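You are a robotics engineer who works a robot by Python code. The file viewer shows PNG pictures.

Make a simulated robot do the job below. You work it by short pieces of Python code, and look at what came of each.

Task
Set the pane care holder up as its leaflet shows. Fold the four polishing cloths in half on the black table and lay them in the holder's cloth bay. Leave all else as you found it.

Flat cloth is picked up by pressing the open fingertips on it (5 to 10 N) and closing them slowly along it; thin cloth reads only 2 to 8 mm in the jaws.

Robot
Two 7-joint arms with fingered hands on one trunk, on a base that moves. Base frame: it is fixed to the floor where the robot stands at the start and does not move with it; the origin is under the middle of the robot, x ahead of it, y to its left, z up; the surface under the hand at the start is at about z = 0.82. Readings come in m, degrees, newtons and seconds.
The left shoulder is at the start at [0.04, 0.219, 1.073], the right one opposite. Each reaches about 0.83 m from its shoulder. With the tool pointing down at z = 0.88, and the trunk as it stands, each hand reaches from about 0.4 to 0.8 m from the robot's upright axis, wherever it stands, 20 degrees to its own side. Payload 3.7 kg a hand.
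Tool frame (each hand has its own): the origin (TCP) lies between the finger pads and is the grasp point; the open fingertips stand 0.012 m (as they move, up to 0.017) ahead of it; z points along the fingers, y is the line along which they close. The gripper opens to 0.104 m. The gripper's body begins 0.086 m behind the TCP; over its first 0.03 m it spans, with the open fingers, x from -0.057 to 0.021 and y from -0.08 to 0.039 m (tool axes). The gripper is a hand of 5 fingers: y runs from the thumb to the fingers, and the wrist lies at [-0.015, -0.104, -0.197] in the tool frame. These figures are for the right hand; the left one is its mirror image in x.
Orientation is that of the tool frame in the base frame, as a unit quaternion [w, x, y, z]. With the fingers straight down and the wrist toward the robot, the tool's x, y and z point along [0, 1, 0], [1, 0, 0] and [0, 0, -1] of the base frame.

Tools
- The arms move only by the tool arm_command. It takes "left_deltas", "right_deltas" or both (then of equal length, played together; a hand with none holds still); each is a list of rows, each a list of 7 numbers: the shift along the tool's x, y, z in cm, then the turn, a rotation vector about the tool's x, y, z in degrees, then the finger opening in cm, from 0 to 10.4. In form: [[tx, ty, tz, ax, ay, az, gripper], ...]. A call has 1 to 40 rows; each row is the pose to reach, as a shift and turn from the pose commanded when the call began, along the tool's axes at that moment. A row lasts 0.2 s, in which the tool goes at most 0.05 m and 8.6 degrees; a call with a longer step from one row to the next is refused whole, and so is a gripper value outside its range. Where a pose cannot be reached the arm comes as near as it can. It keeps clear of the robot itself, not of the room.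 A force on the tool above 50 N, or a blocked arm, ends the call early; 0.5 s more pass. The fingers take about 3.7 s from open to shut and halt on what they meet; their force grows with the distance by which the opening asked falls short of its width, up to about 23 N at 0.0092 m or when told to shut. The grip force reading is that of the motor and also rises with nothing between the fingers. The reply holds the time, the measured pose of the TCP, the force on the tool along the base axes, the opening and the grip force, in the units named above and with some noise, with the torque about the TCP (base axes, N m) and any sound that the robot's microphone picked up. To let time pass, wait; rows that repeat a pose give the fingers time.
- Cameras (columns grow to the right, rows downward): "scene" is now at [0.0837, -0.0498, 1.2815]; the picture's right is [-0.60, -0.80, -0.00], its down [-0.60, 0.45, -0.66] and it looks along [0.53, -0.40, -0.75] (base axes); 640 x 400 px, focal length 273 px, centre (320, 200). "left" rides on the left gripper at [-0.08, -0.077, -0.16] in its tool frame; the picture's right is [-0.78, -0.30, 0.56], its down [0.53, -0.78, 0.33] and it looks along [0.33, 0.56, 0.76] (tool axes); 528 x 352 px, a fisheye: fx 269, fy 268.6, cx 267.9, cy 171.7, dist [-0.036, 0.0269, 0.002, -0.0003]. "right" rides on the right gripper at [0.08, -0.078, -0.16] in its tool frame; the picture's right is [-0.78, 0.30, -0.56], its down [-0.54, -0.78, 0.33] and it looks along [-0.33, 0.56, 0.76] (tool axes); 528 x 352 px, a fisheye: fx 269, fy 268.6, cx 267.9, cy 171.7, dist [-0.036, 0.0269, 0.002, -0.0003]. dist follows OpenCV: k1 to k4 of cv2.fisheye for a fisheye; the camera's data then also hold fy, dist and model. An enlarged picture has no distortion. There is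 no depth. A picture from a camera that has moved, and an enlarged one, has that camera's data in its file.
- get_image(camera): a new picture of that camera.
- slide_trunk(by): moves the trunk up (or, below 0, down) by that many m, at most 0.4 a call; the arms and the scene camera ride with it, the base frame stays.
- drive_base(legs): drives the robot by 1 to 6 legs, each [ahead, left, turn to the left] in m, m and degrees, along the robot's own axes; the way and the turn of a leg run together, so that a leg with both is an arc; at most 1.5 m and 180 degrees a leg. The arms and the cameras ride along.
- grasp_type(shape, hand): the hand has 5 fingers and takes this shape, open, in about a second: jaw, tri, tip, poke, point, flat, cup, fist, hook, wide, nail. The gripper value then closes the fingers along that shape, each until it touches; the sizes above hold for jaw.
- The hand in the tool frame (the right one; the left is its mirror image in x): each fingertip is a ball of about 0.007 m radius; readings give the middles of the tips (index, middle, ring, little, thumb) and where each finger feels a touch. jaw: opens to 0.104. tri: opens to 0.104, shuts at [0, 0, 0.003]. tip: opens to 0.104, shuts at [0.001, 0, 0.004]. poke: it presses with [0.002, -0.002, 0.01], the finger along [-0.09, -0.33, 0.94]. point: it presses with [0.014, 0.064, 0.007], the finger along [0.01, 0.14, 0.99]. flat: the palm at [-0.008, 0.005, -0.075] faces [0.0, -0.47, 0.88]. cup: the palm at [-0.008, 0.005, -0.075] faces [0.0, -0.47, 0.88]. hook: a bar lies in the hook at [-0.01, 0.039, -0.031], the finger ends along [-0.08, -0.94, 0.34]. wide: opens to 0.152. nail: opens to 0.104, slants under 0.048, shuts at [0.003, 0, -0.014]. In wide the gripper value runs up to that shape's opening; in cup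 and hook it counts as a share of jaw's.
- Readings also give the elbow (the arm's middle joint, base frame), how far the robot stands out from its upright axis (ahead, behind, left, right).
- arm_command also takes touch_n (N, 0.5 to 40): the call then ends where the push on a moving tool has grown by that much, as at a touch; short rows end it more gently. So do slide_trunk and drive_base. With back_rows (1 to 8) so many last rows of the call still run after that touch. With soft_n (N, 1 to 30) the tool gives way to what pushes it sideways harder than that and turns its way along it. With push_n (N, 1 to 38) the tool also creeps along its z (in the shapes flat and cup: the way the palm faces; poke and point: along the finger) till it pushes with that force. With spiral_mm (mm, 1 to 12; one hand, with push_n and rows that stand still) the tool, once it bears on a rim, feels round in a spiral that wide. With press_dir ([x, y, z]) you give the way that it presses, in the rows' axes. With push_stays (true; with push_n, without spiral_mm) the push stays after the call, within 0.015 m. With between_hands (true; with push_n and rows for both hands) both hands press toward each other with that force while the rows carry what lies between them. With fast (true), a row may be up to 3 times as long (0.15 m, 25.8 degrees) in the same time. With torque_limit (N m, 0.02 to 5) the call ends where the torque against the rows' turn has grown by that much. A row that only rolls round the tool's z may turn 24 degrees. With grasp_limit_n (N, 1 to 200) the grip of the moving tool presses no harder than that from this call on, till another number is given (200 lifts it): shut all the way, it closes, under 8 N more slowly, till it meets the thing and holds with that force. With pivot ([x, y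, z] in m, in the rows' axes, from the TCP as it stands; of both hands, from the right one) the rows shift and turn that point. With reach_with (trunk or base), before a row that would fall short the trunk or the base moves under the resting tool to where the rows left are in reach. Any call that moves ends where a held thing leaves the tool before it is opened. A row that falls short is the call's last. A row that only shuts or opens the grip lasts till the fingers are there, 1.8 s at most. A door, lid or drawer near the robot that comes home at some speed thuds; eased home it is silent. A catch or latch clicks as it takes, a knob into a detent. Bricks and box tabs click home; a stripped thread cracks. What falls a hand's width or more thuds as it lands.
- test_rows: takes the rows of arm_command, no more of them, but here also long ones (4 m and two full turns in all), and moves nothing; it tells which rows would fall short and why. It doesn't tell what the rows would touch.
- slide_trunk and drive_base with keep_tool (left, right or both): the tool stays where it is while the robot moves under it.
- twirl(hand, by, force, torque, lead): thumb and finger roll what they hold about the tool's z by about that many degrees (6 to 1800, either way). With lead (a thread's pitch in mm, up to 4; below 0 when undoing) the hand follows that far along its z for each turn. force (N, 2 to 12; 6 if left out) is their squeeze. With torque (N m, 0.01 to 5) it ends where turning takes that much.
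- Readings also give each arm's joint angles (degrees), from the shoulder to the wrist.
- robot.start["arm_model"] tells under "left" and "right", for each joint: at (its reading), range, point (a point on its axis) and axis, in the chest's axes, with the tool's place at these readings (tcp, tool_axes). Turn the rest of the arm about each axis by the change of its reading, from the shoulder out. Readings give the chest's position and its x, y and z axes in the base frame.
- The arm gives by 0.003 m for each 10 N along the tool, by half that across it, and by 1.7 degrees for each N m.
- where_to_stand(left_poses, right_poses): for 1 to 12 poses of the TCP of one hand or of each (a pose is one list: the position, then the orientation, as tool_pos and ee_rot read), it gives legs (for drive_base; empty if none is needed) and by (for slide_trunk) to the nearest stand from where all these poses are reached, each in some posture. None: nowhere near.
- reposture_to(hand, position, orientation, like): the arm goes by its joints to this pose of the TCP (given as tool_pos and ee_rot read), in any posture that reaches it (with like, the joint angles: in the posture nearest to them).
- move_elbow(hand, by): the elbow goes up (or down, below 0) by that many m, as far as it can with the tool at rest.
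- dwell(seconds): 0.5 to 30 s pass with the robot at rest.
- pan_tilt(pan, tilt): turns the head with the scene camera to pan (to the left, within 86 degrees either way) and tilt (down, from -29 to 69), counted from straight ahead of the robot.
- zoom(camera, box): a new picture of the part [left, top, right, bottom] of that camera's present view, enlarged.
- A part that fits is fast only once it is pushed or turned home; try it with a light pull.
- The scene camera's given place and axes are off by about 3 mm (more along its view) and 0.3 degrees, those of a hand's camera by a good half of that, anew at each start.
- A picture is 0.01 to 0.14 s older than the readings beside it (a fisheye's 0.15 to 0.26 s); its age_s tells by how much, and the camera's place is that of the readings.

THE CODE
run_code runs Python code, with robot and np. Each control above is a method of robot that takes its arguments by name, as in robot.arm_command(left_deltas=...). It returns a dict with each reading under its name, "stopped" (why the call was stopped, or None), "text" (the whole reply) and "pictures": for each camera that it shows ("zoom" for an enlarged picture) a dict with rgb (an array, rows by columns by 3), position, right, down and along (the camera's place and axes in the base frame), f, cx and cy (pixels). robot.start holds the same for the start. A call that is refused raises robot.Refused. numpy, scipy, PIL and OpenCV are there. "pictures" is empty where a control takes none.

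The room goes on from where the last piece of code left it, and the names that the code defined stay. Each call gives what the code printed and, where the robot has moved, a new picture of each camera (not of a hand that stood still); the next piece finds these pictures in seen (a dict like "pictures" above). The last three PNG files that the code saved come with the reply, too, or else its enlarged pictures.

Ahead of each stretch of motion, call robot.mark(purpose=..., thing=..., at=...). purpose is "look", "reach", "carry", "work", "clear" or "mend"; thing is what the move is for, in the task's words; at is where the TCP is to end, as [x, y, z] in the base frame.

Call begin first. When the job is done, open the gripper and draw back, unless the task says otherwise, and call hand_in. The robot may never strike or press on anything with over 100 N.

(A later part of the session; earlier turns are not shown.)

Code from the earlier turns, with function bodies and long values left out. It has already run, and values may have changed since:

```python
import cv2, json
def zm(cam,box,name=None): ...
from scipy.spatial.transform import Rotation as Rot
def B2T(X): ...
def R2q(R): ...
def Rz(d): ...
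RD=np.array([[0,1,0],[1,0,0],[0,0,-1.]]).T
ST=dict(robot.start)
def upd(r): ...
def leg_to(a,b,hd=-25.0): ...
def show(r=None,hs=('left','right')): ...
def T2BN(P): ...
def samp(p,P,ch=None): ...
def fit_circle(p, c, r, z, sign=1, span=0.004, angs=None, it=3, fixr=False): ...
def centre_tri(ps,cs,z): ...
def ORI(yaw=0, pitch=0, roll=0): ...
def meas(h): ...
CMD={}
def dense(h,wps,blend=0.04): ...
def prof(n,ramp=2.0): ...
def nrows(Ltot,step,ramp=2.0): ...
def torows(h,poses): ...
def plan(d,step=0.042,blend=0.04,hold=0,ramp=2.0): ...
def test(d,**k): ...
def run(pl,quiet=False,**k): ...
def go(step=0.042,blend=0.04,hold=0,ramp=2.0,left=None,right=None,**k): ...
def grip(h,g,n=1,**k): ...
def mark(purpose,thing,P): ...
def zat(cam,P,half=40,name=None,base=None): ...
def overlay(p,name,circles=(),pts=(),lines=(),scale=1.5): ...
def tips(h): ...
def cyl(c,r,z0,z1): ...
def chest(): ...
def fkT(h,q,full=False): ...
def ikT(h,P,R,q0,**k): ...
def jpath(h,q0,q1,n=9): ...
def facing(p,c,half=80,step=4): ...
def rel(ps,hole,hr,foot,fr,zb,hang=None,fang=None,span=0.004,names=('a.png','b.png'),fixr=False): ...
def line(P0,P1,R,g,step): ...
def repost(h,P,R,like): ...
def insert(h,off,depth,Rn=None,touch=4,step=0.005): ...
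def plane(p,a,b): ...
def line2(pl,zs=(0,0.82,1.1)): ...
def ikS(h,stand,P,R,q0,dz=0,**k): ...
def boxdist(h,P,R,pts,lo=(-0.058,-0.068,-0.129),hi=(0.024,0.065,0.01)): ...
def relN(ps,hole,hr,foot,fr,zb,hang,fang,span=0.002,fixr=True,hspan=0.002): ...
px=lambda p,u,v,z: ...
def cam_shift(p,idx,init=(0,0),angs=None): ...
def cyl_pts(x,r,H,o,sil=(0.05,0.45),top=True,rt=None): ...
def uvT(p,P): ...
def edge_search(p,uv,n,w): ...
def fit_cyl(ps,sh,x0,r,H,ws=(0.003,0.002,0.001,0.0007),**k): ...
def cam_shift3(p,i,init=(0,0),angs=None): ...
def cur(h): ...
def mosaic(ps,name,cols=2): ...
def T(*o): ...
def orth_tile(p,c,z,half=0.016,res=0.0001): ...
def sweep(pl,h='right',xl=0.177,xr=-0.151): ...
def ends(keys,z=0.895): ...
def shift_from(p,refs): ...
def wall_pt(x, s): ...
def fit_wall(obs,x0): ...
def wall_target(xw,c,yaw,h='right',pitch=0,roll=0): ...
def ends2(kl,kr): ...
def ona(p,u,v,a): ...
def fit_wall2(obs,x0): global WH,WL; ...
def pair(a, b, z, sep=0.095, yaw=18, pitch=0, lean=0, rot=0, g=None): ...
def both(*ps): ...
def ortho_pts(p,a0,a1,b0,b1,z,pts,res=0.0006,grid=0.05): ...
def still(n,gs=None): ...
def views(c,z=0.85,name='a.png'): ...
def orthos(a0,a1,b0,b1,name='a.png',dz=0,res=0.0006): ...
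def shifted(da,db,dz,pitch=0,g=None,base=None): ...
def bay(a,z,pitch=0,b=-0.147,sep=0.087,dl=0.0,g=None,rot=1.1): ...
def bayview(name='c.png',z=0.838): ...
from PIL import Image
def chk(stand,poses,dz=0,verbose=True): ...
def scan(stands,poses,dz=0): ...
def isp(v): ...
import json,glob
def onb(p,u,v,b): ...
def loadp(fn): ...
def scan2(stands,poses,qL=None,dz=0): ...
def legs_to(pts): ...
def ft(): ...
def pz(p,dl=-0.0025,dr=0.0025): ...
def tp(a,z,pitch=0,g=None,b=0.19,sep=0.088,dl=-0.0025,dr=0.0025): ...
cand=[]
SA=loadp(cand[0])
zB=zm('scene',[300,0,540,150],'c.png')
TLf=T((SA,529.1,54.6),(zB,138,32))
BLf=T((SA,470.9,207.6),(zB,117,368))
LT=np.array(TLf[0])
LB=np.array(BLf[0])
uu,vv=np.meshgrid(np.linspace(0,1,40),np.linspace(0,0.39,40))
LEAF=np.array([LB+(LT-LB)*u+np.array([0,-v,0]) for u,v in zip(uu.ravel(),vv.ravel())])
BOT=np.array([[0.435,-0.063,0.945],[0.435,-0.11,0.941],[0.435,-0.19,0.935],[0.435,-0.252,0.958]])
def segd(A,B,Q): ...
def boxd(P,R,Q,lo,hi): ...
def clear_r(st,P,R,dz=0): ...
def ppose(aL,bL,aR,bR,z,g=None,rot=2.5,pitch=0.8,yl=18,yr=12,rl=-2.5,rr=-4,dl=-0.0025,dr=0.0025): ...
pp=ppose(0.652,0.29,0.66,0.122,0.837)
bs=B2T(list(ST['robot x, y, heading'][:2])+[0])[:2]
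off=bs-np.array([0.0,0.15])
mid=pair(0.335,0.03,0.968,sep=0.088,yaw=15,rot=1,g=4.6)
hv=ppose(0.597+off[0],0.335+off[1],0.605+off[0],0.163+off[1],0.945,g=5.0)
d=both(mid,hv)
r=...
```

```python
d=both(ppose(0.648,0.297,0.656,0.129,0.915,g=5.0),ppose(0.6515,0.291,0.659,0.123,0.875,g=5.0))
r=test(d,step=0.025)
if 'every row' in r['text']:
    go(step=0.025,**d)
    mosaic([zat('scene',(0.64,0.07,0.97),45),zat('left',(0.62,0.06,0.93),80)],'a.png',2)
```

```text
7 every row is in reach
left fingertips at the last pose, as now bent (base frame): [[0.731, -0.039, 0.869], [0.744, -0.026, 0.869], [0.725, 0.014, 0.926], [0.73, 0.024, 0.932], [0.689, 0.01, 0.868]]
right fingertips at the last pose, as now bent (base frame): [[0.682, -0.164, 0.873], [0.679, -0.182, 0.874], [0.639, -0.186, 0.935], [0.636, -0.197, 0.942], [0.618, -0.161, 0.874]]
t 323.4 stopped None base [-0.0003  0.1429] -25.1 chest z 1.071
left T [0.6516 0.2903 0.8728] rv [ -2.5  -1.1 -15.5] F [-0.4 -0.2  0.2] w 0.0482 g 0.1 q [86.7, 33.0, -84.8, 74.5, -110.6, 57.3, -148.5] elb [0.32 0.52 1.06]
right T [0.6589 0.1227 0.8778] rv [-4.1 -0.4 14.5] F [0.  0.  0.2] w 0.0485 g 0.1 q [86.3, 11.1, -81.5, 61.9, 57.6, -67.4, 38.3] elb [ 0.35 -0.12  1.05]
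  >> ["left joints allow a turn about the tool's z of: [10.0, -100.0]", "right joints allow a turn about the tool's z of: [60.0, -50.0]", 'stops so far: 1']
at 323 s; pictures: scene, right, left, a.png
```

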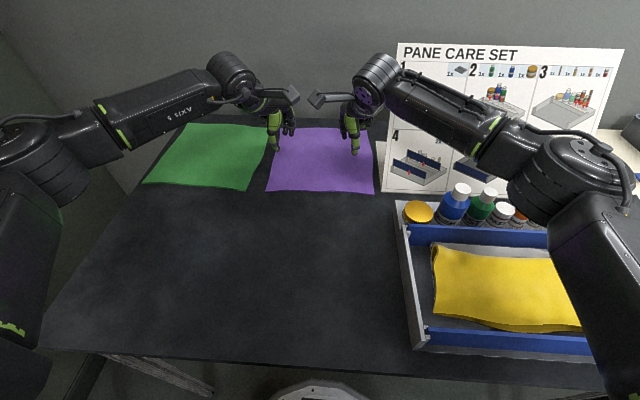

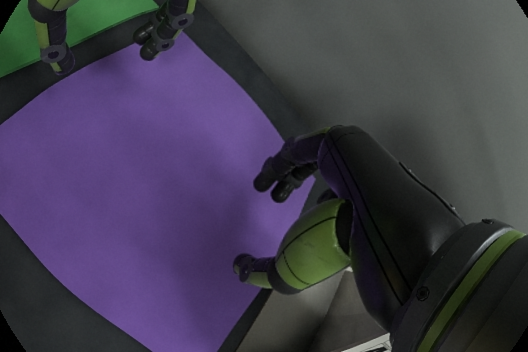

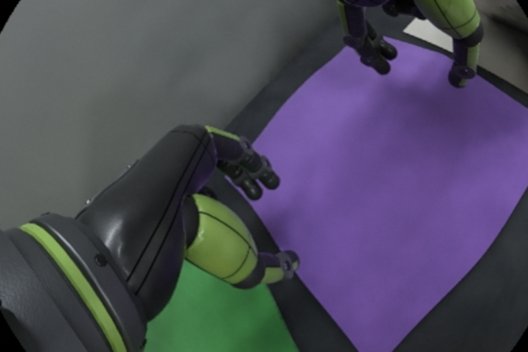

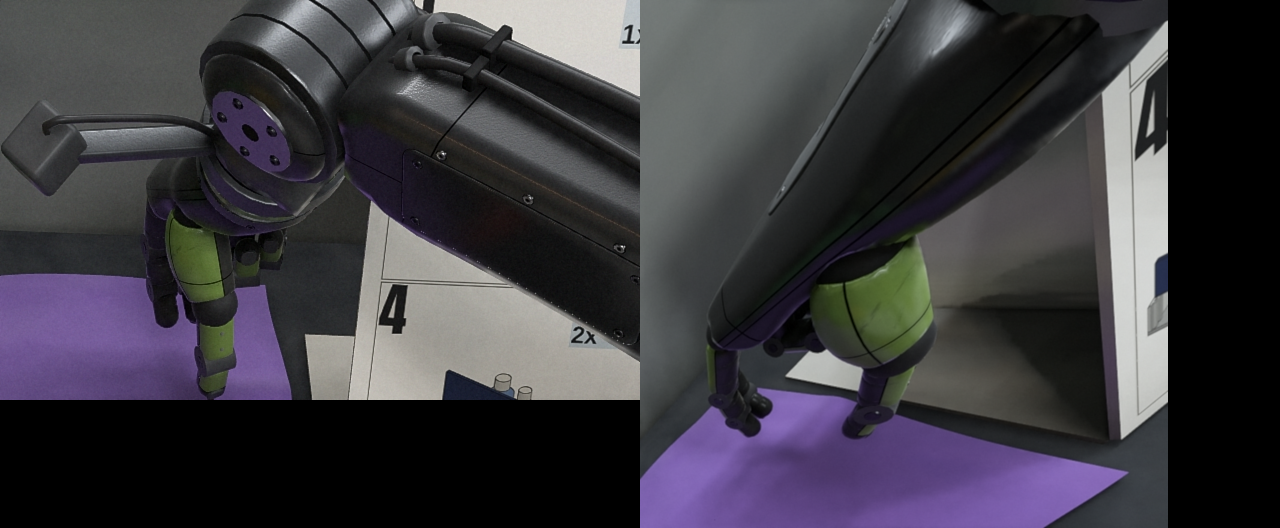

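```python
mark('work','purple cloth',(0.655,0.20,0.836))
kw=dict(yl=16,yr=13,rl=-1,rr=-2,pitch=0.4,g=5.0)
go(step=0.015,blend=0.01,**both(ppose(0.6515,0.287,0.659,0.114,0.858,**kw),ppose(0.6515,0.287,0.659,0.114,0.8415,**kw)))
F0=ft()
r=run(still(6),push_n=7.5)
def cops():
    F1=ft()
    for h in F1:
        F=F1[h][0]-F0[h][0]; M=F1[h][1]-F0[h][1]; R=meas(h)[1]; Ft=R.T@F; Mt=R.T@M
        print(h,'Fz %.1f cop y %.4f'%(-Ft[2],(Mt[0]+0.011*Ft[1])/Ft[2]), [ST[h+'_fingertips'][i] for i in (0,1,4)])
cops()
orthos(0.49,0.82,0.03,0.36,'a.png')
```

```text
t 324.6 stopped None base [-0.0003  0.1429] -25.1 chest z 1.0709
left T [0.652  0.2868 0.8382] rv [ -1.   -0.7 -13.6] F [-0.5 -0.3  0. ] w 0.0482 g 0.1 q [84.2, 31.5, -86.9, 73.9, -115.1, 55.7, -144.3] elb [0.32 0.51 1.04]
right T [0.6595 0.1138 0.8435] rv [-1.8 -0.3 15.3] F [-0.   0.1  0.4] w 0.0485 g 0.2 q [83.2, 13.5, -82.8, 62.8, 57.9, -62.3, 38.2] elb [ 0.35 -0.13  1.04]
  >> ["left joints allow a turn about the tool's z of: [10.0, -90.0]", "right joints allow a turn about the tool's z of: [70.0, -50.0]", 'stops so far: 1']
t 326.3 stopped None base [-0.0003  0.1429] -25.1 chest z 1.0709
left T [0.6518 0.2862 0.8331] rv [ -0.9  -0.6 -13.6] F [-0.4 -0.8  7.7] w 0.0499 g 0.1 q [83.7, 30.8, -87.1, 72.6, -115.0, 55.3, -144.9] elb [0.32 0.51 1.04]
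right T [0.6594 0.1137 0.8394] rv [-1.8 -0.9 15.3] F [-1.4  0.7  8. ] w 0.0492 g 0.0 q [82.5, 13.3, -82.8, 62.3, 57.3, -61.4, 38.1] elb [ 0.35 -0.13  1.03]
  >> ["left joints allow a turn about the tool's z of: [10.0, -90.0]", "right joints allow a turn about the tool's z of: [70.0, -50.0]", 'stops so far: 1']
left Fz 7.7 cop y -0.0188 [[-0.0083, 0.0318, 0.0029], [0.0086, 0.0326, 0.0038], [0.0006, -0.0331, 0.0037]]
right Fz 7.6 cop y 0.0127 [[0.0077, 0.0317, 0.0041], [-0.0087, 0.0319, 0.0035], [-0.0001, -0.0328, 0.0021]]
at 326 s; pictures: scene, right, left, a.png
```

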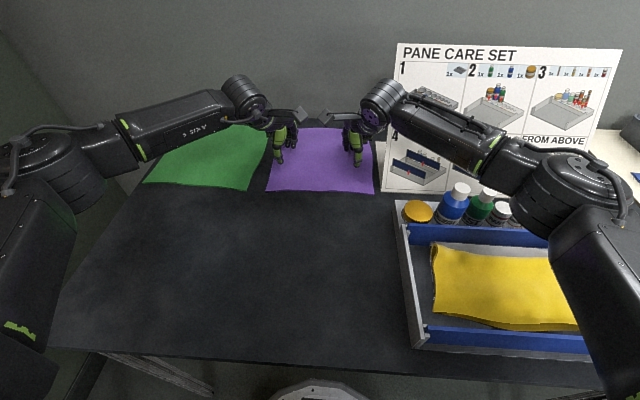

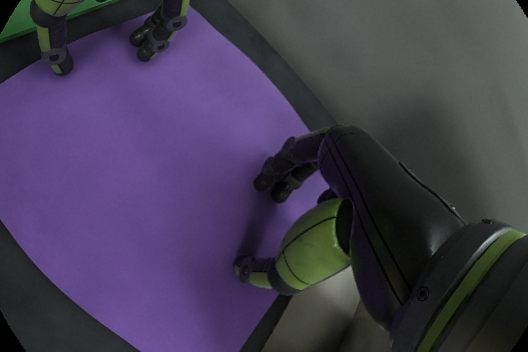

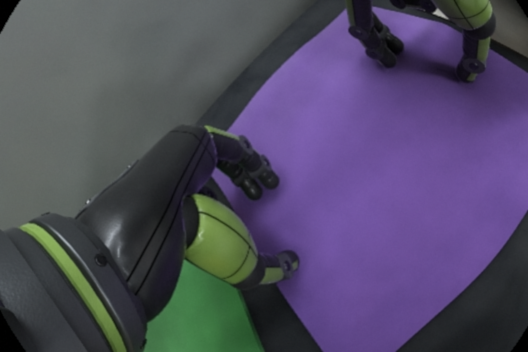

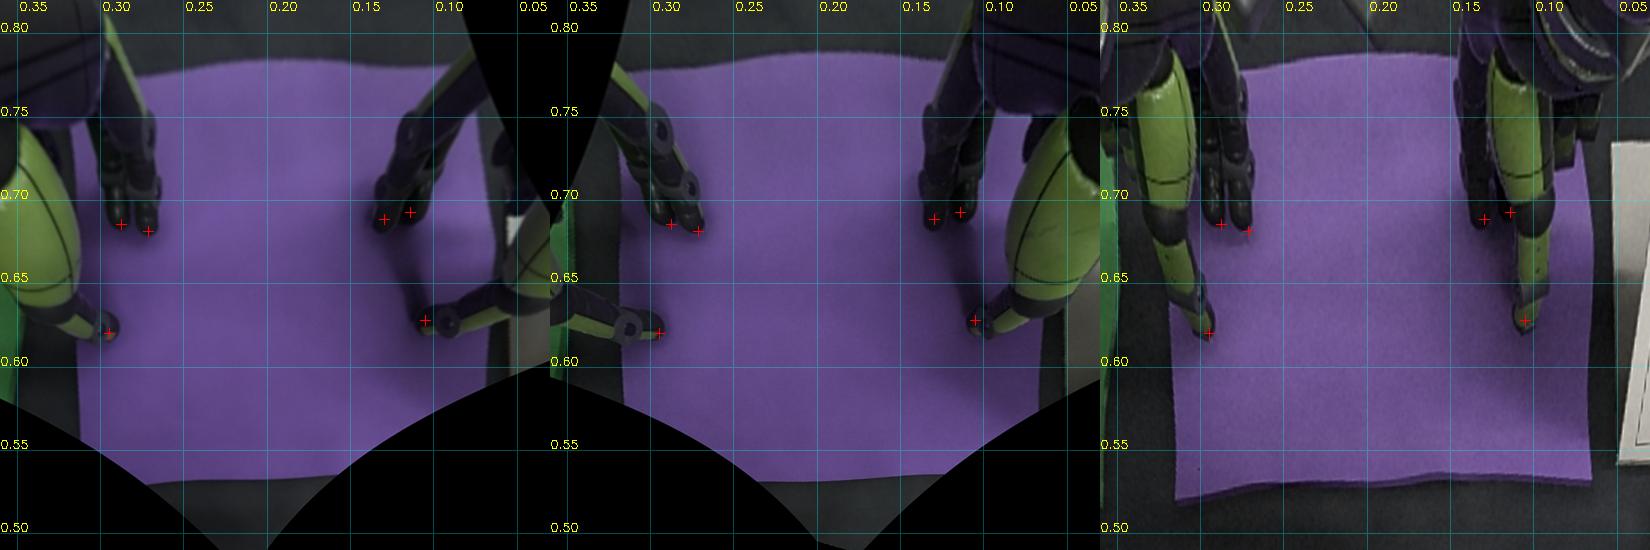

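```python
gs=[4.4,3.8,3.2,2.6,2.0,1.4,0,0]
pl=still(len(gs),gs)
Rp=Rot.from_euler('y',0.5,degrees=True).as_matrix()
pl['left']=[(P,Rp@R,g) for P,R,g in pl['left']]
r=run(pl,push_n=7.5,grasp_limit_n=20)
print(ST['left_fingertips'],ST['right_fingertips'])
orthos(0.49,0.82,0.03,0.36,'a.png')
PL,RL=meas('left'); PR,RR_=meas('right'); mosaic([zat('left',PL,55),zat('right',PL,45),zat('left',PR,45),zat('right',PR,55)],'c.png',4)
```

```text
t 330.1 stopped stopped in row 8 (left hand): the held thing left the tool; the commanded pose is now the measured one base [-0.0004  0.1429] -25.1 chest z 1.0705
left T [0.655  0.2864 0.8333] rv [ -1.3  -0.8 -13.3] F [ 0.6 -0.3  3.5] w 0.0 g 0.1 q [83.7, 30.8, -86.9, 72.5, -115.1, 54.9, -144.6] elb [0.32 0.51 1.04]
right T [0.6615 0.1148 0.8394] rv [-1.6 -1.  15.3] F [1.7 1.9 1.8] w 0.0108 g 20.2 q [82.4, 13.3, -82.6, 62.4, 57.0, -61.3, 38.3] elb [ 0.35 -0.13  1.03]
  >> ["left joints allow a turn about the tool's z of: [10.0, -90.0]", "right joints allow a turn about the tool's z of: [70.0, -50.0]", 'stops so far: 1', 'stopped in row 8 (left hand): the held thing left the tool; the commanded pose is now the measured one']
[[-0.0089, 0.0132, 0.0037], [0.0087, 0.0035, 0.0041], [0.0251, -0.0063, -0.0552], [0.0369, -0.0084, -0.0617], [-0.0021, -0.002, 0.0026]] [[0.0091, 0.0128, 0.0032], [-0.0097, 0.0112, 0.0035], [-0.0254, -0.0042, -0.0659], [-0.0369, -0.0064, -0.0715], [0.0008, -0.0024, -0.0008]]
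at 331 s; pictures: scene, right, left, a.png
```

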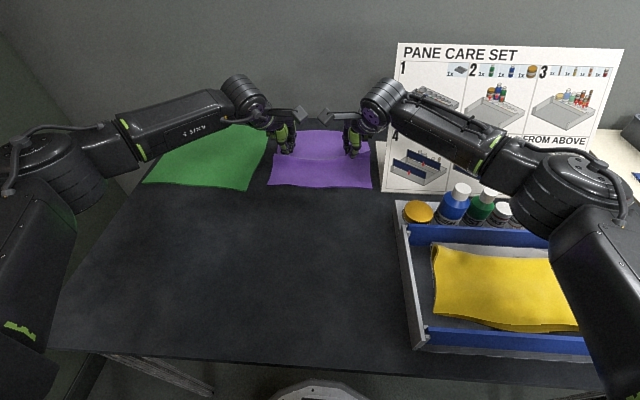

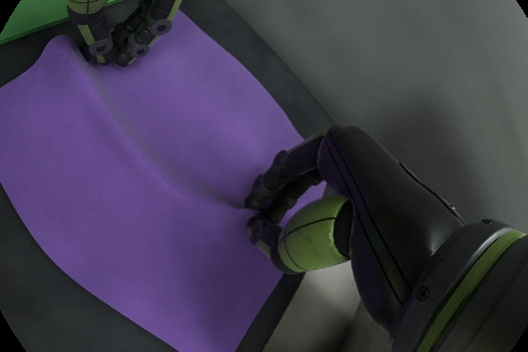

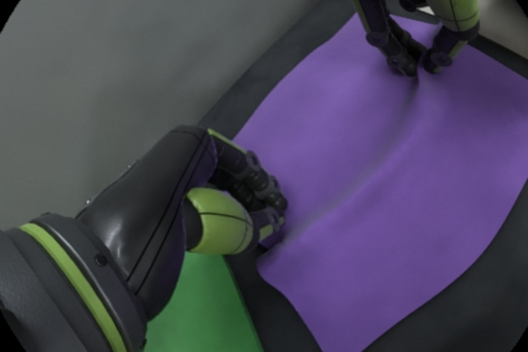

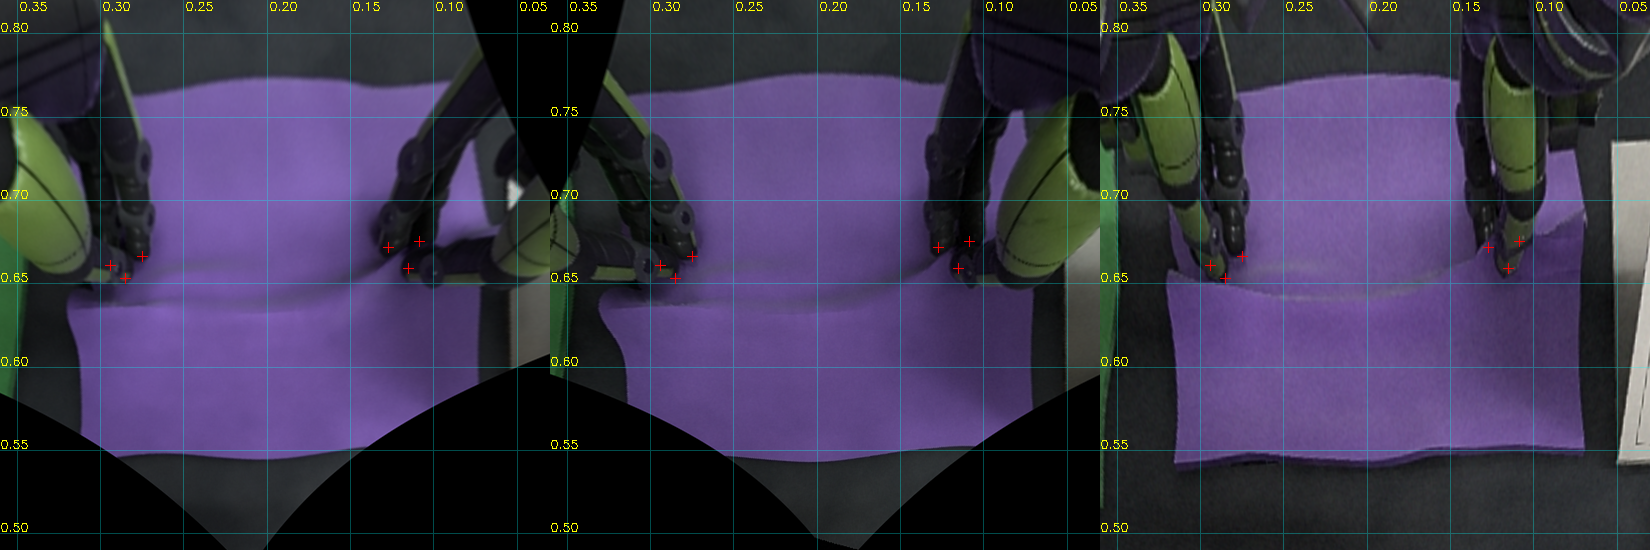

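```python
mark('mend','purple cloth',(0.65,0.284,0.834))
P,R=meas('left')
RLw=ppose(0,0,0,0,0,yl=15,rl=0,pitch=0.6)['left'][1]
Pq=np.array([0.650,0.284,0.8375])
rows=[(P+[0,0,0.008],RLw,0),(P+[0,0,0.02],RLw,1.5),(Pq+[0.002,0,0.022],RLw,4.0),(Pq+[0,0,0.02],RLw,6.4),(Pq+[0,0,0.013],RLw,7.2),(Pq+[0,0,0.005],RLw,7.2),(Pq,RLw,7.2)]
run({'left':rows})
F0['left']=ft()['left']
P,R=cur('left')
r=run({'left':[(P,R,7.2)]*5},push_n=8.5)
cops()
orthos(0.49,0.82,0.03,0.36,'a.png')
PL,RL=meas('left'); mosaic([zat('left',PL,70),zat('right',PL,60),zat('left',PR,45)],'c.png',3)
```

```text
t 332.5 stopped None base [-0.0003  0.1429] -25.1 chest z 1.0706
left T [0.6497 0.284  0.8367] rv [  0.   -0.4 -12.8] F [-0.2 -0.6  2.4] w 0.072 g 0.1 q [84.5, 30.7, -87.5, 74.1, -116.3, 57.0, -142.5] elb [0.32 0.51 1.04]
  >> ["left joints allow a turn about the tool's z of: [10.0, -90.0]", 'stops so far: 1']
t 333.7 stopped None base [-0.0003  0.1429] -25.1 chest z 1.0706
left T [0.6496 0.2832 0.8347] rv [ -0.1  -0.2 -12.8] F [ 1.  -0.2  8.9] w 0.0722 g 0.0 q [84.3, 30.4, -87.5, 73.6, -116.2, 56.9, -142.7] elb [0.32 0.51 1.04]
  >> ["left joints allow a turn about the tool's z of: [10.0, -90.0]", 'stops so far: 1']
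left Fz 6.5 cop y -0.0356 [[-0.0093, 0.0421, 0.0041], [0.0089, 0.0427, 0.0039], [-0.0003, -0.0447, 0.0028]]
right Fz 2.5 cop y -0.0007 [[0.0098, 0.0123, 0.0035], [-0.0102, 0.0103, 0.0029], [0.0019, -0.0044, -0.0001]]
at 334 s; pictures: scene, left, a.png, c.png
```

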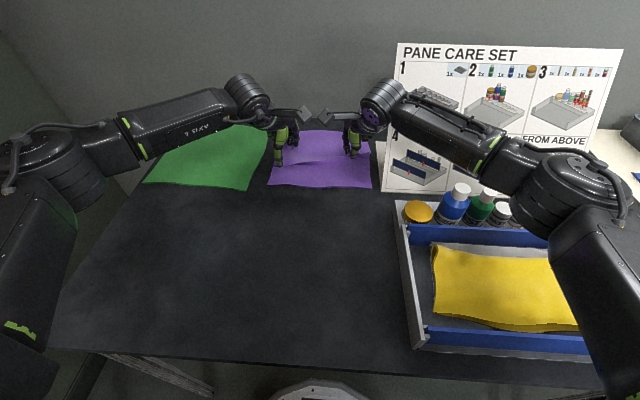

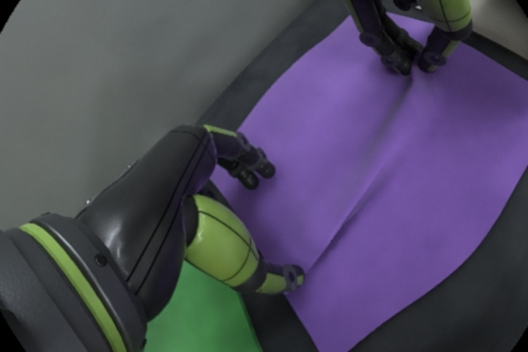

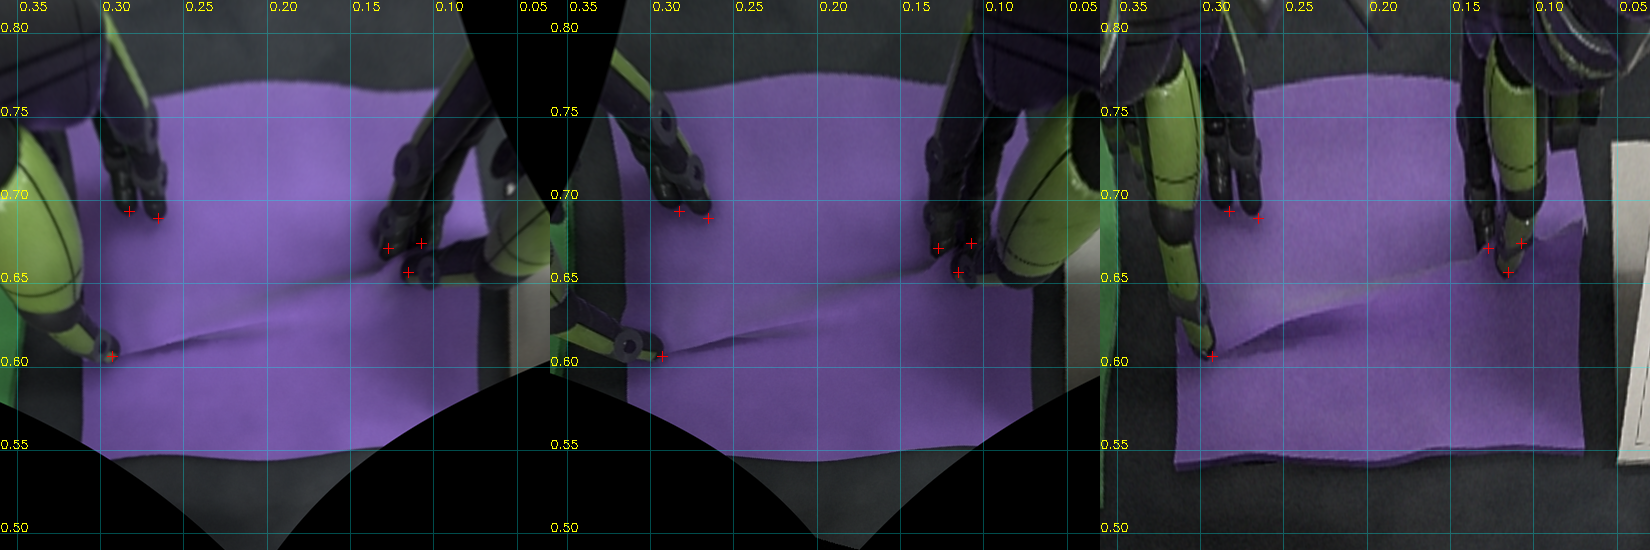

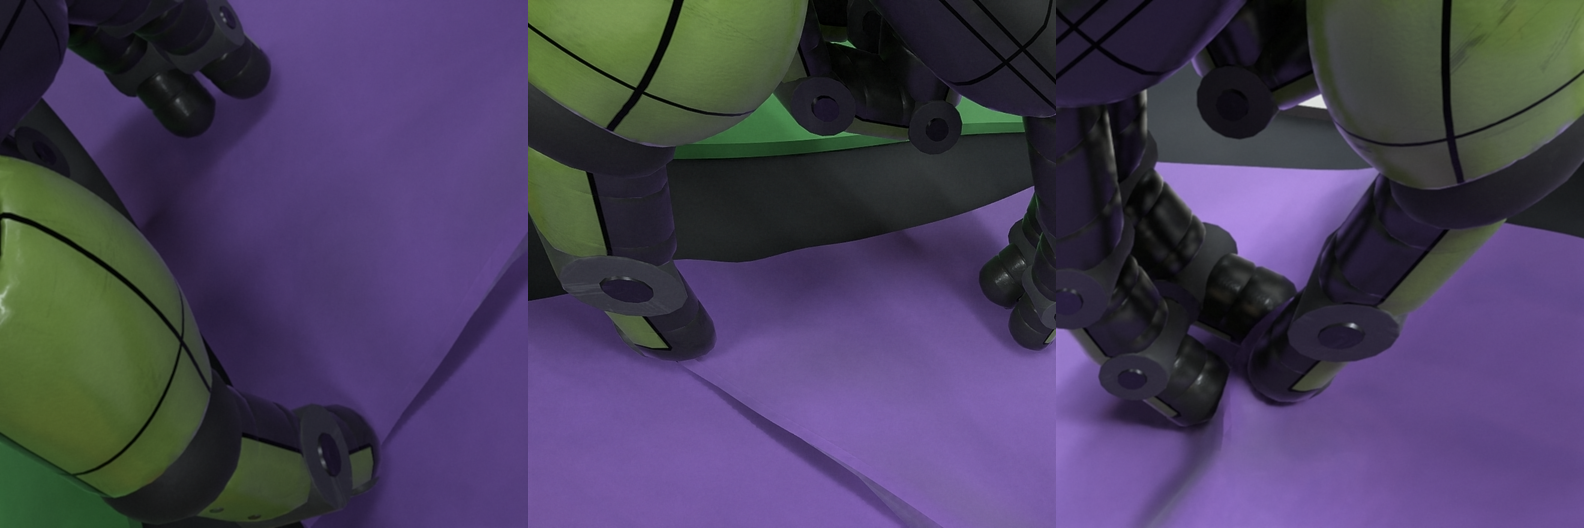

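```python
P,R=cur('left')
r=run({'left':[(P,R,g) for g in [6.8,6.4,6.0,5.6,5.2,4.8,4.4,4.0,4.0]]},push_n=8.5)
F0['left']=(np.array([-0.4,-0.3,0.1]),np.array([0.035,-0.03,0.03])); cops()
orthos(0.49,0.82,0.03,0.36,'a.png')
PL,RL=meas('left'); mosaic([zat('left',PL,70),zat('right',PL,60)],'c.png',3)
```

```text
t 336.6 stopped None base [-0.0003  0.1429] -25.2 chest z 1.0709
left T [0.6501 0.2826 0.8341] rv [ -0.1  -0.5 -12.8] F [-0.4 -0.1  9.5] w 0.0228 g 0.7 q [84.1, 30.5, -87.5, 73.7, -116.5, 56.5, -142.5] elb [0.32 0.51 1.04]
  >> ["left joints allow a turn about the tool's z of: [10.0, -90.0]", 'stops so far: 1']
left Fz 9.4 cop y -0.0089 [[-0.0078, 0.0189, 0.004], [0.0087, 0.0161, 0.0035], [-0.0006, -0.0165, 0.0025]]
right Fz 2.4 cop y 0.0113 [[0.0098, 0.0109, 0.0036], [-0.0102, 0.0103, 0.0029], [0.0019, -0.0044, -0.0001]]
at 337 s; pictures: scene, left, a.png, c.png
```

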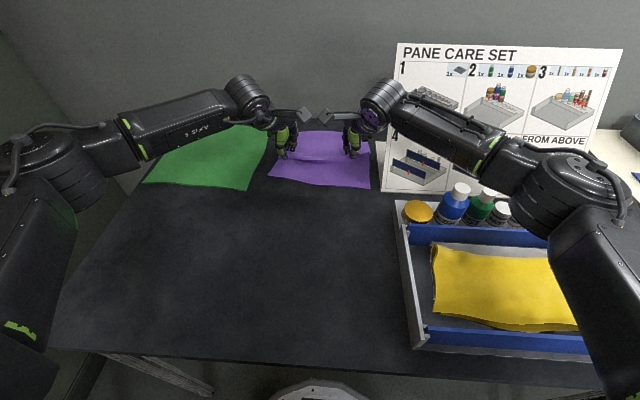

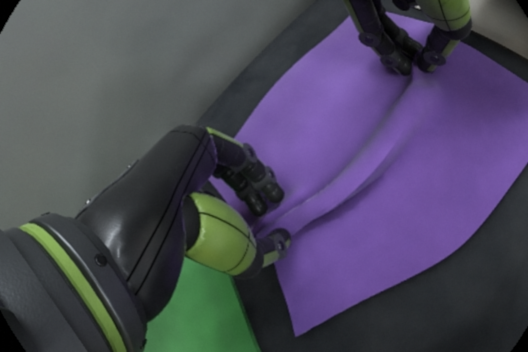

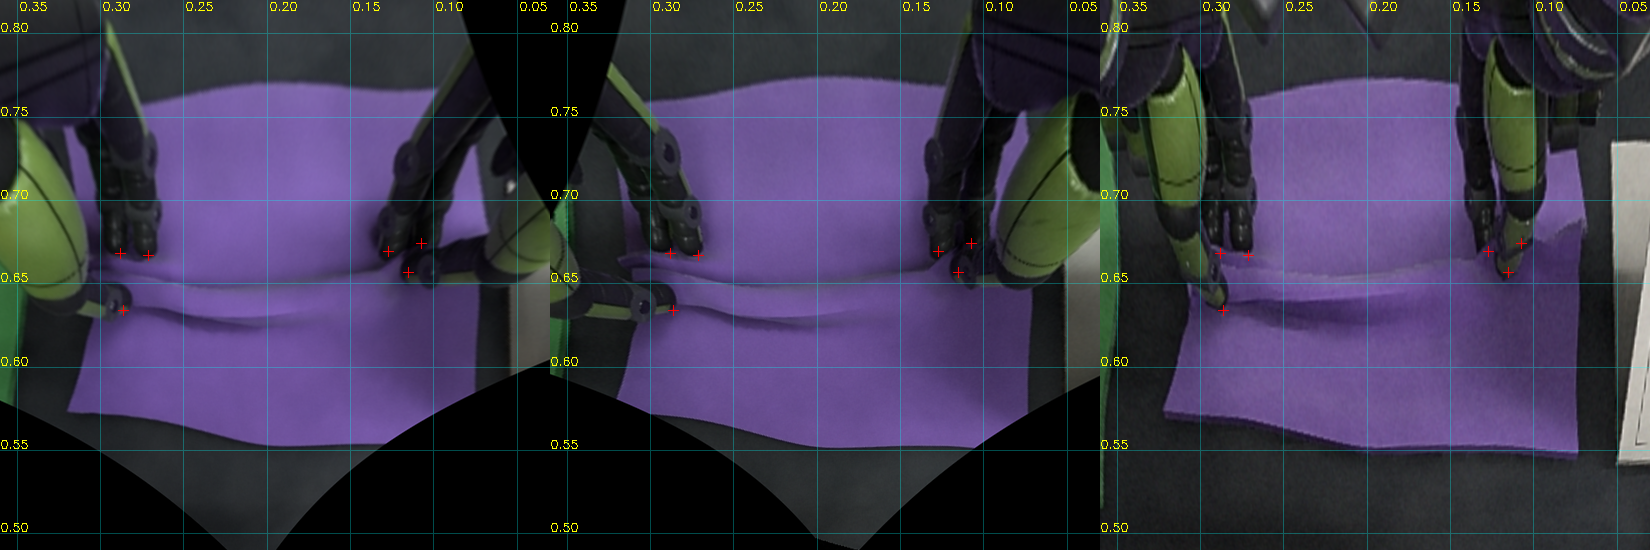

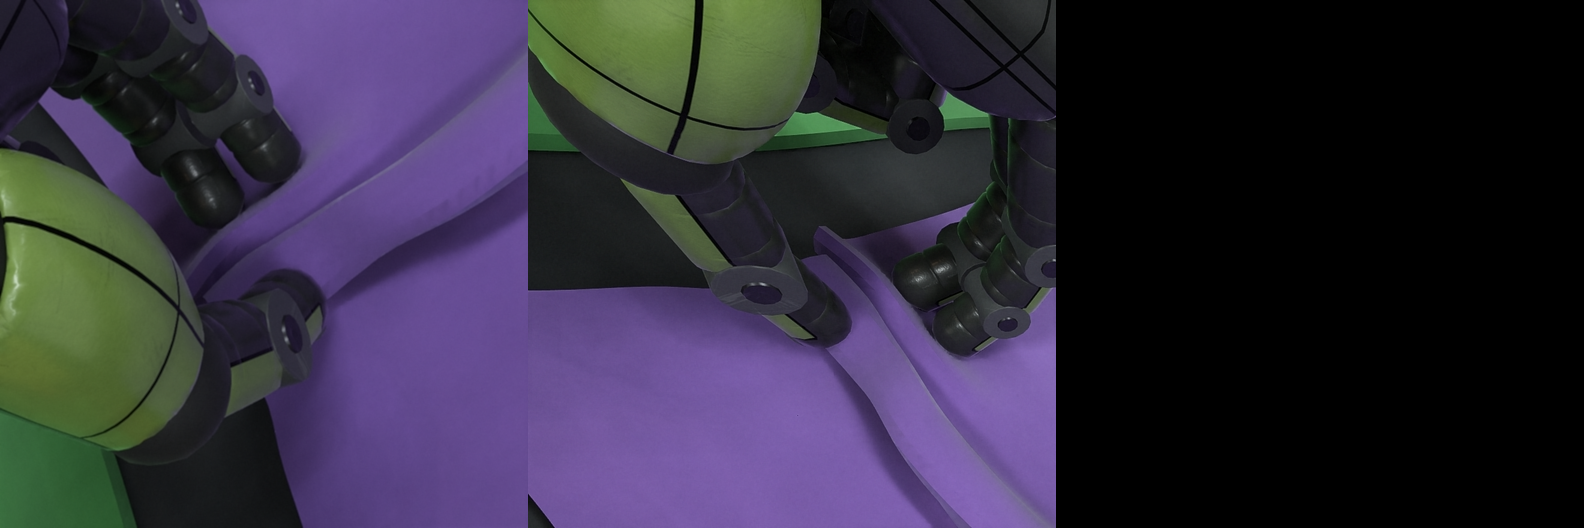

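```python
P,R=cur('left')
Rq=lambda p: Rot.from_euler('y',-p,degrees=True).as_matrix()@R
r=run({'left':[(P,Rq(p),g) for g,p in [(2.0,1),(1.6,2),(1.2,3),(0,3),(0,3)]]},push_n=8.5,grasp_limit_n=20)
print(ST['left_fingertips'])
PL,RL=meas('left'); mosaic([zat('left',PL,60),zat('right',PL,50)],'c.png',2)
if ST['left_finger_force']>12 and not r['stopped']:
    mark('work','purple cloth',(0.657,0.2,0.875))
    PR,RR_=meas('right')
    r=go(left=[(np.array([0.653,0.286,0.868]),RLw,0)],right=[(np.array([0.659,0.117,0.876]),RR_,0)],step=0.012,hold=1)
    orthos(0.49,0.82,0.03,0.36,'a.png')
    PL,RL=meas('left'); mosaic([zat('left',PL,80),zat('right',PL,60)],'b.png',2)
```

```text
t 338.1 stopped None base [-0.0004  0.1429] -25.1 chest z 1.0709
left T [0.6482 0.2825 0.8342] rv [  0.6  -3.4 -12.5] F [-4.5 -0.2  9.4] w 0.0101 g 20.6 q [83.7, 31.8, -88.1, 77.2, -121.1, 55.3, -138.3] elb [0.32 0.51 1.04]
  >> ["left joints allow a turn about the tool's z of: [20.0, -100.0]", 'stops so far: 1']
[[-0.0077, 0.0087, 0.0029], [0.0094, 0.0068, 0.0025], [0.0253, -0.0046, -0.0655], [0.0374, -0.0048, -0.0697], [0.0, -0.0101, 0.0015]]
t 340.7 stopped None base [-0.0003  0.1429] -25.1 chest z 1.0707
left T [0.6542 0.2882 0.8632] rv [  0.   -0.8 -12.5] F [-0.5 -0.2 -0.4] w 0.0014 g 20.0 q [86.9, 31.0, -86.5, 73.8, -114.6, 59.0, -143.8] elb [0.32 0.51 1.06]
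right T [0.6597 0.1177 0.8748] rv [-1.7 -0.8 15.3] F [-0.   0.3  0.1] w 0.0058 g 20.1 q [85.4, 13.2, -80.7, 63.3, 58.7, -65.1, 37.5] elb [ 0.35 -0.13  1.05]
  >> ["left joints allow a turn about the tool's z of: [10.0, -90.0]", "right joints allow a turn about the tool's z of: [70.0, -50.0]", 'stops so far: 1']
at 341 s; pictures: scene, right, left, c.png, a.png, b.png
```

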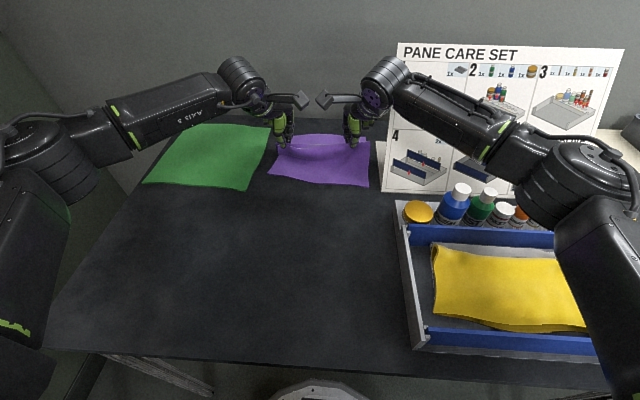

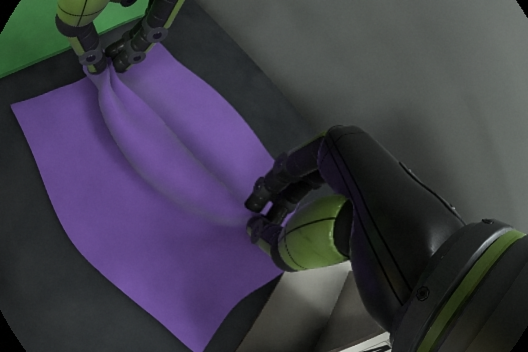

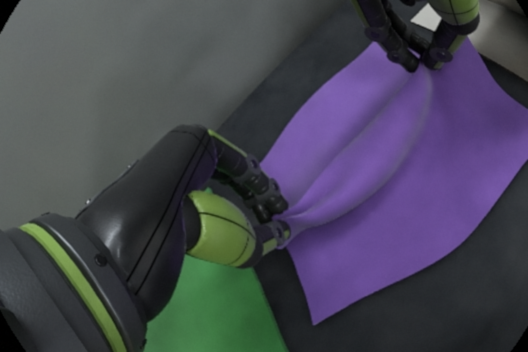

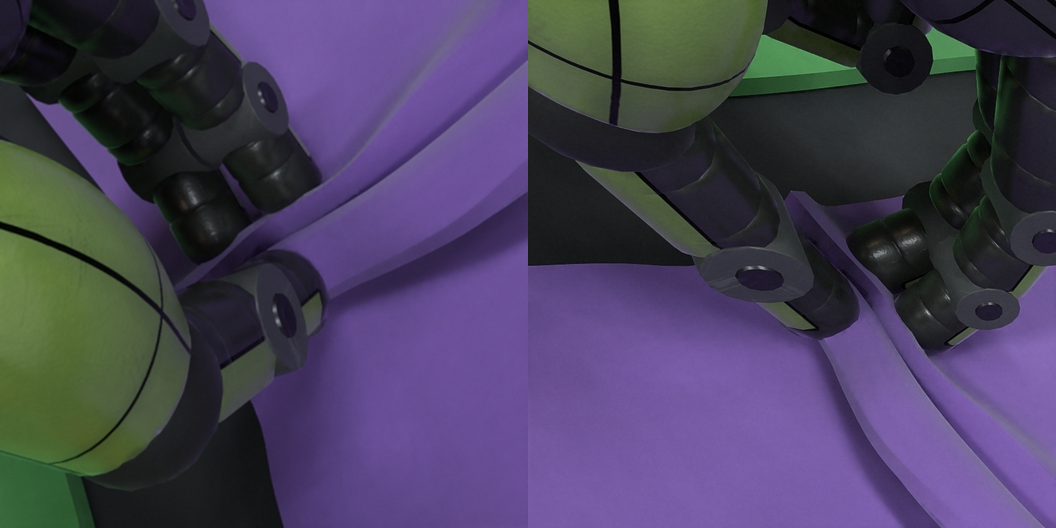

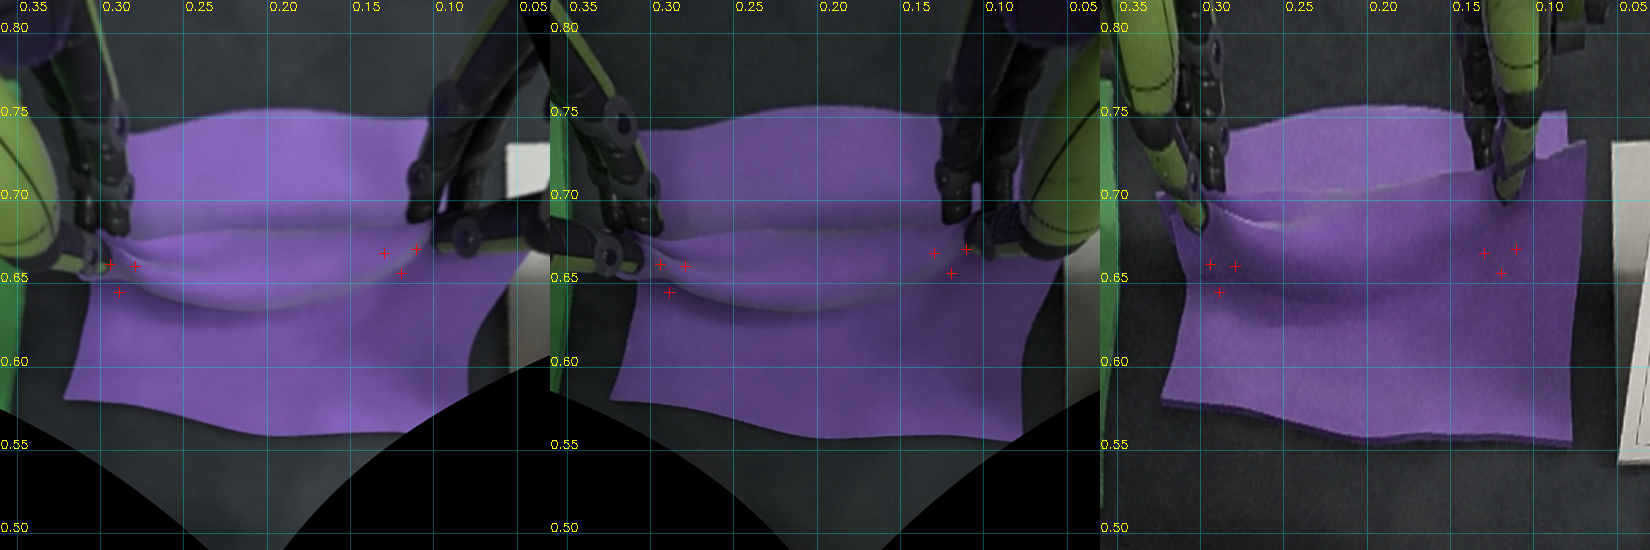

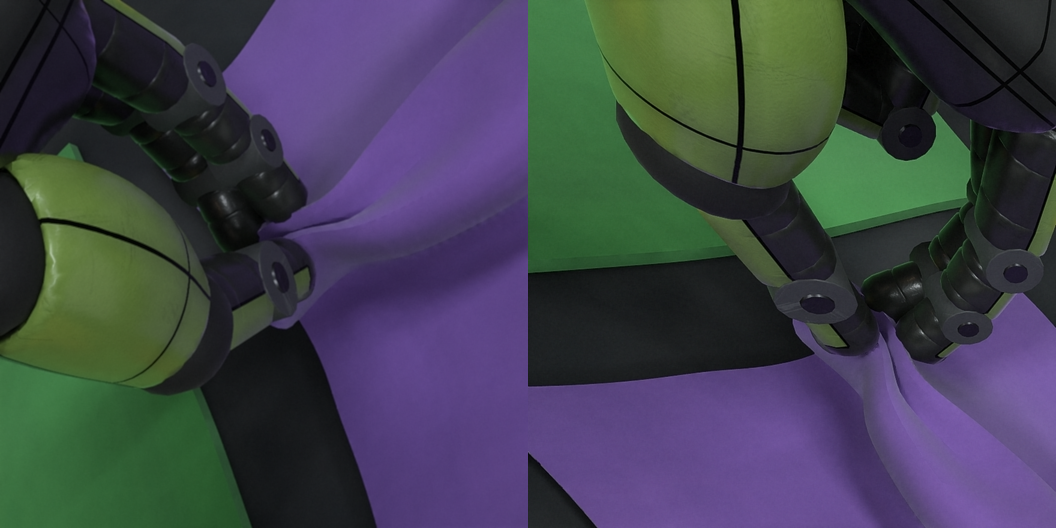

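```python
mark('work','purple cloth',(0.595,0.27,0.968))
up=ppose(0.654,0.296,0.659,0.125,0.955,g=0,yl=16,yr=13,rl=-1,rr=-2,pitch=0.4)
fw=pz(pair(0.595,0.272,0.97,sep=0.086,yaw=15,rot=0,g=0))
d=both(up,fw); r=test(d,step=0.02)
if 'every row' in r['text']:
    r=go(step=0.02,blend=0.03,**d)
    views((0.595,0.272),0.9)
```

```text
11 every row is in reach
left fingertips at the last pose, as now bent (base frame): [[0.692, 0.061, 0.963], [0.699, 0.073, 0.964], [0.703, 0.095, 1.033], [0.711, 0.104, 1.039], [0.683, 0.077, 0.965]]
right fingertips at the last pose, as now bent (base frame): [[0.63, -0.076, 0.969], [0.624, -0.094, 0.97], [0.609, -0.107, 1.039], [0.605, -0.118, 1.043], [0.614, -0.08, 0.972]]
t 343.3 stopped None base [-0.0003  0.1429] -25.1 chest z 1.0703
left T [0.5956 0.3577 0.9667] rv [  0.1   0.1 -15.1] F [-0.4 -0.6  0. ] w 0.0014 g 19.7 q [95.9, 45.7, -81.1, 87.7, -103.8, 70.5, -151.2] elb [0.27 0.58 1.1 ]
right T [0.5947 0.1854 0.9725] rv [ 0.   0.  14.9] F [0.2 0.6 0.1] w 0.0058 g 20.4 q [94.6, 8.9, -77.4, 72.8, 62.6, -79.1, 48.6] elb [ 0.35 -0.1   1.1 ]
  >> ["left joints allow a turn about the tool's z of: [10.0, -130.0]", "right joints allow a turn about the tool's z of: [70.0, -80.0]", 'stops so far: 1']
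at 344 s; pictures: scene, right, left, a.png, b.png
```

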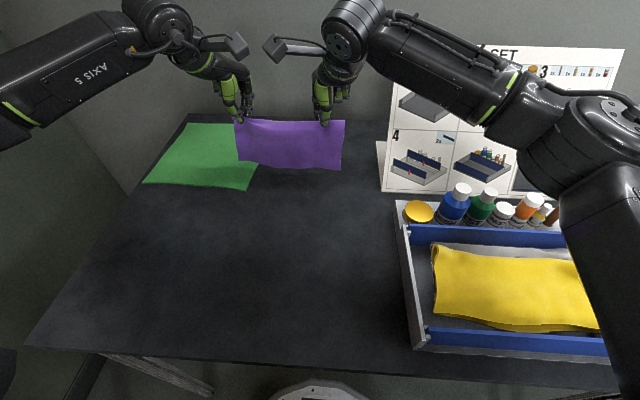

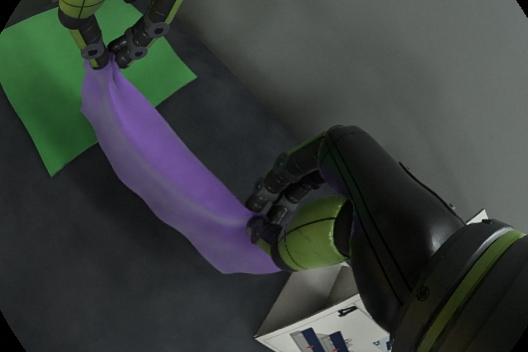

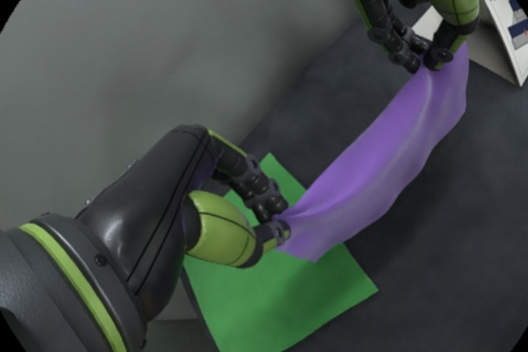

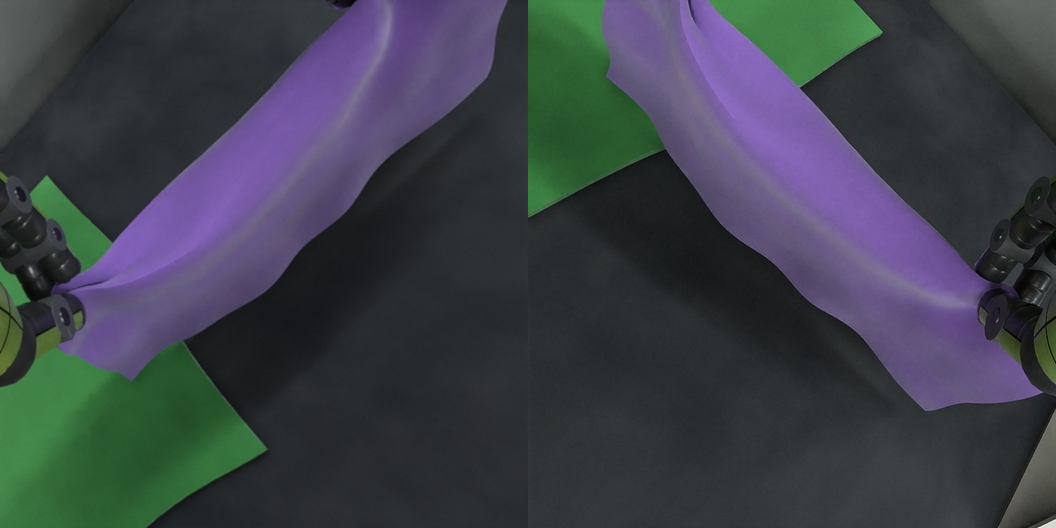

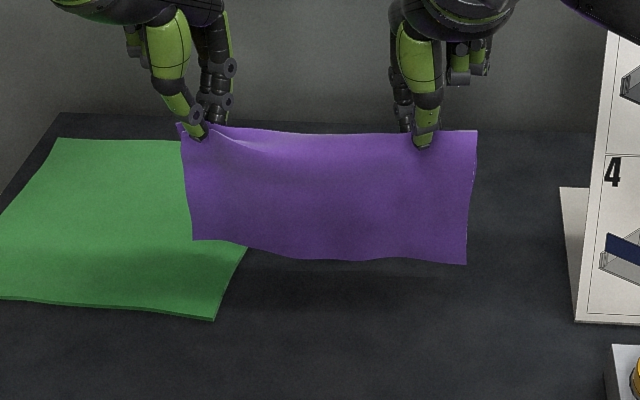

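```python
mark('carry','purple cloth',(0.39,0.185,0.97))
r=upd(robot.drive_base(legs=[leg_to(-0.208,0.056)])); CMD.clear(); show(r)
def tq(a,z,pitch=0,g=None,b=0.19,sep=0.086,dl=-0.0025,dr=0.0025): return pz(pair(a,b,z,sep=sep,yaw=15,pitch=pitch,rot=0,g=g),dl,dr)
a0=meas('left')[0][0]; print(a0)
d=both(tq(a0-0.003,0.932,dl=-0.008),tq(a0-0.045,0.911,7,dl=-0.009),tq(a0-0.08,0.881,14,dl=-0.008),tq(a0-0.11,0.854,20,dl=-0.005))
r=test(d,step=0.02,blend=0.02)
if 'every row' in r['text']:
    mark('work','purple cloth',(a0-0.11,0.19,0.854))
    r=go(step=0.02,blend=0.02,**d)
    orthos(0.22,0.46,0.03,0.35,'a.png',dz=0.004)
    PL,RL=meas('left'); PR,RR_=meas('right'); mosaic([zat('left',PL,80),zat('right',PL,70),zat('left',PR,70)],'c.png',3)
```

```text
t 346.0 stopped None base [-0.2054  0.0569] -25.4 chest z 1.0703
left T [0.3886 0.2705 0.9678] rv [  0.1   0.1 -15.1] F [-0.6 -0.5 -0.3] w 0.0014 g 20.1 q [95.9, 45.9, -81.1, 87.9, -103.8, 70.6, -151.1] elb [0.07 0.49 1.1 ]
right T [0.3876 0.0975 0.9735] rv [ 0.  -0.2 14.9] F [0.5 0.8 0. ] w 0.0058 g 20.1 q [94.6, 8.9, -77.4, 72.8, 62.6, -79.2, 48.7] elb [ 0.15 -0.19  1.1 ]
0.38860276527777465
11 every row is in reach
left fingertips at the last pose, as now bent (base frame): [[0.373, 0.119, 0.847], [0.379, 0.132, 0.847], [0.362, 0.163, 0.91], [0.367, 0.174, 0.917], [0.363, 0.135, 0.843]]
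right fingertips at the last pose, as now bent (base frame): [[0.31, -0.017, 0.855], [0.304, -0.035, 0.857], [0.268, -0.038, 0.919], [0.263, -0.048, 0.923], [0.294, -0.021, 0.854]]
t 349.4 stopped None base [-0.2055  0.0569] -25.4 chest z 1.0707
left T [0.2798 0.2754 0.8487] rv [  2.6 -19.8 -14.7] F [-0.4  0.2  0.3] w 0.0 g 20.3 q [73.3, 68.1, -86.4, 129.6, -154.7, 55.4, -115.1] elb [-0.03  0.56  1.03]
right T [0.2793 0.1041 0.8558] rv [ -2.7 -19.5  14.8] F [0.1 0.4 0.3] w 0.0058 g 20.1 q [81.7, 16.0, -93.7, 113.4, 23.9, -86.2, 84.0] elb [ 0.14 -0.23  1.02]
  >> ["left joints allow a turn about the tool's z of: [30.0, -320.0]", "right joints allow a turn about the tool's z of: [100.0, -70.0]", 'stops so far: 1']
at 349 s; pictures: scene, right, left, a.png, c.png
```

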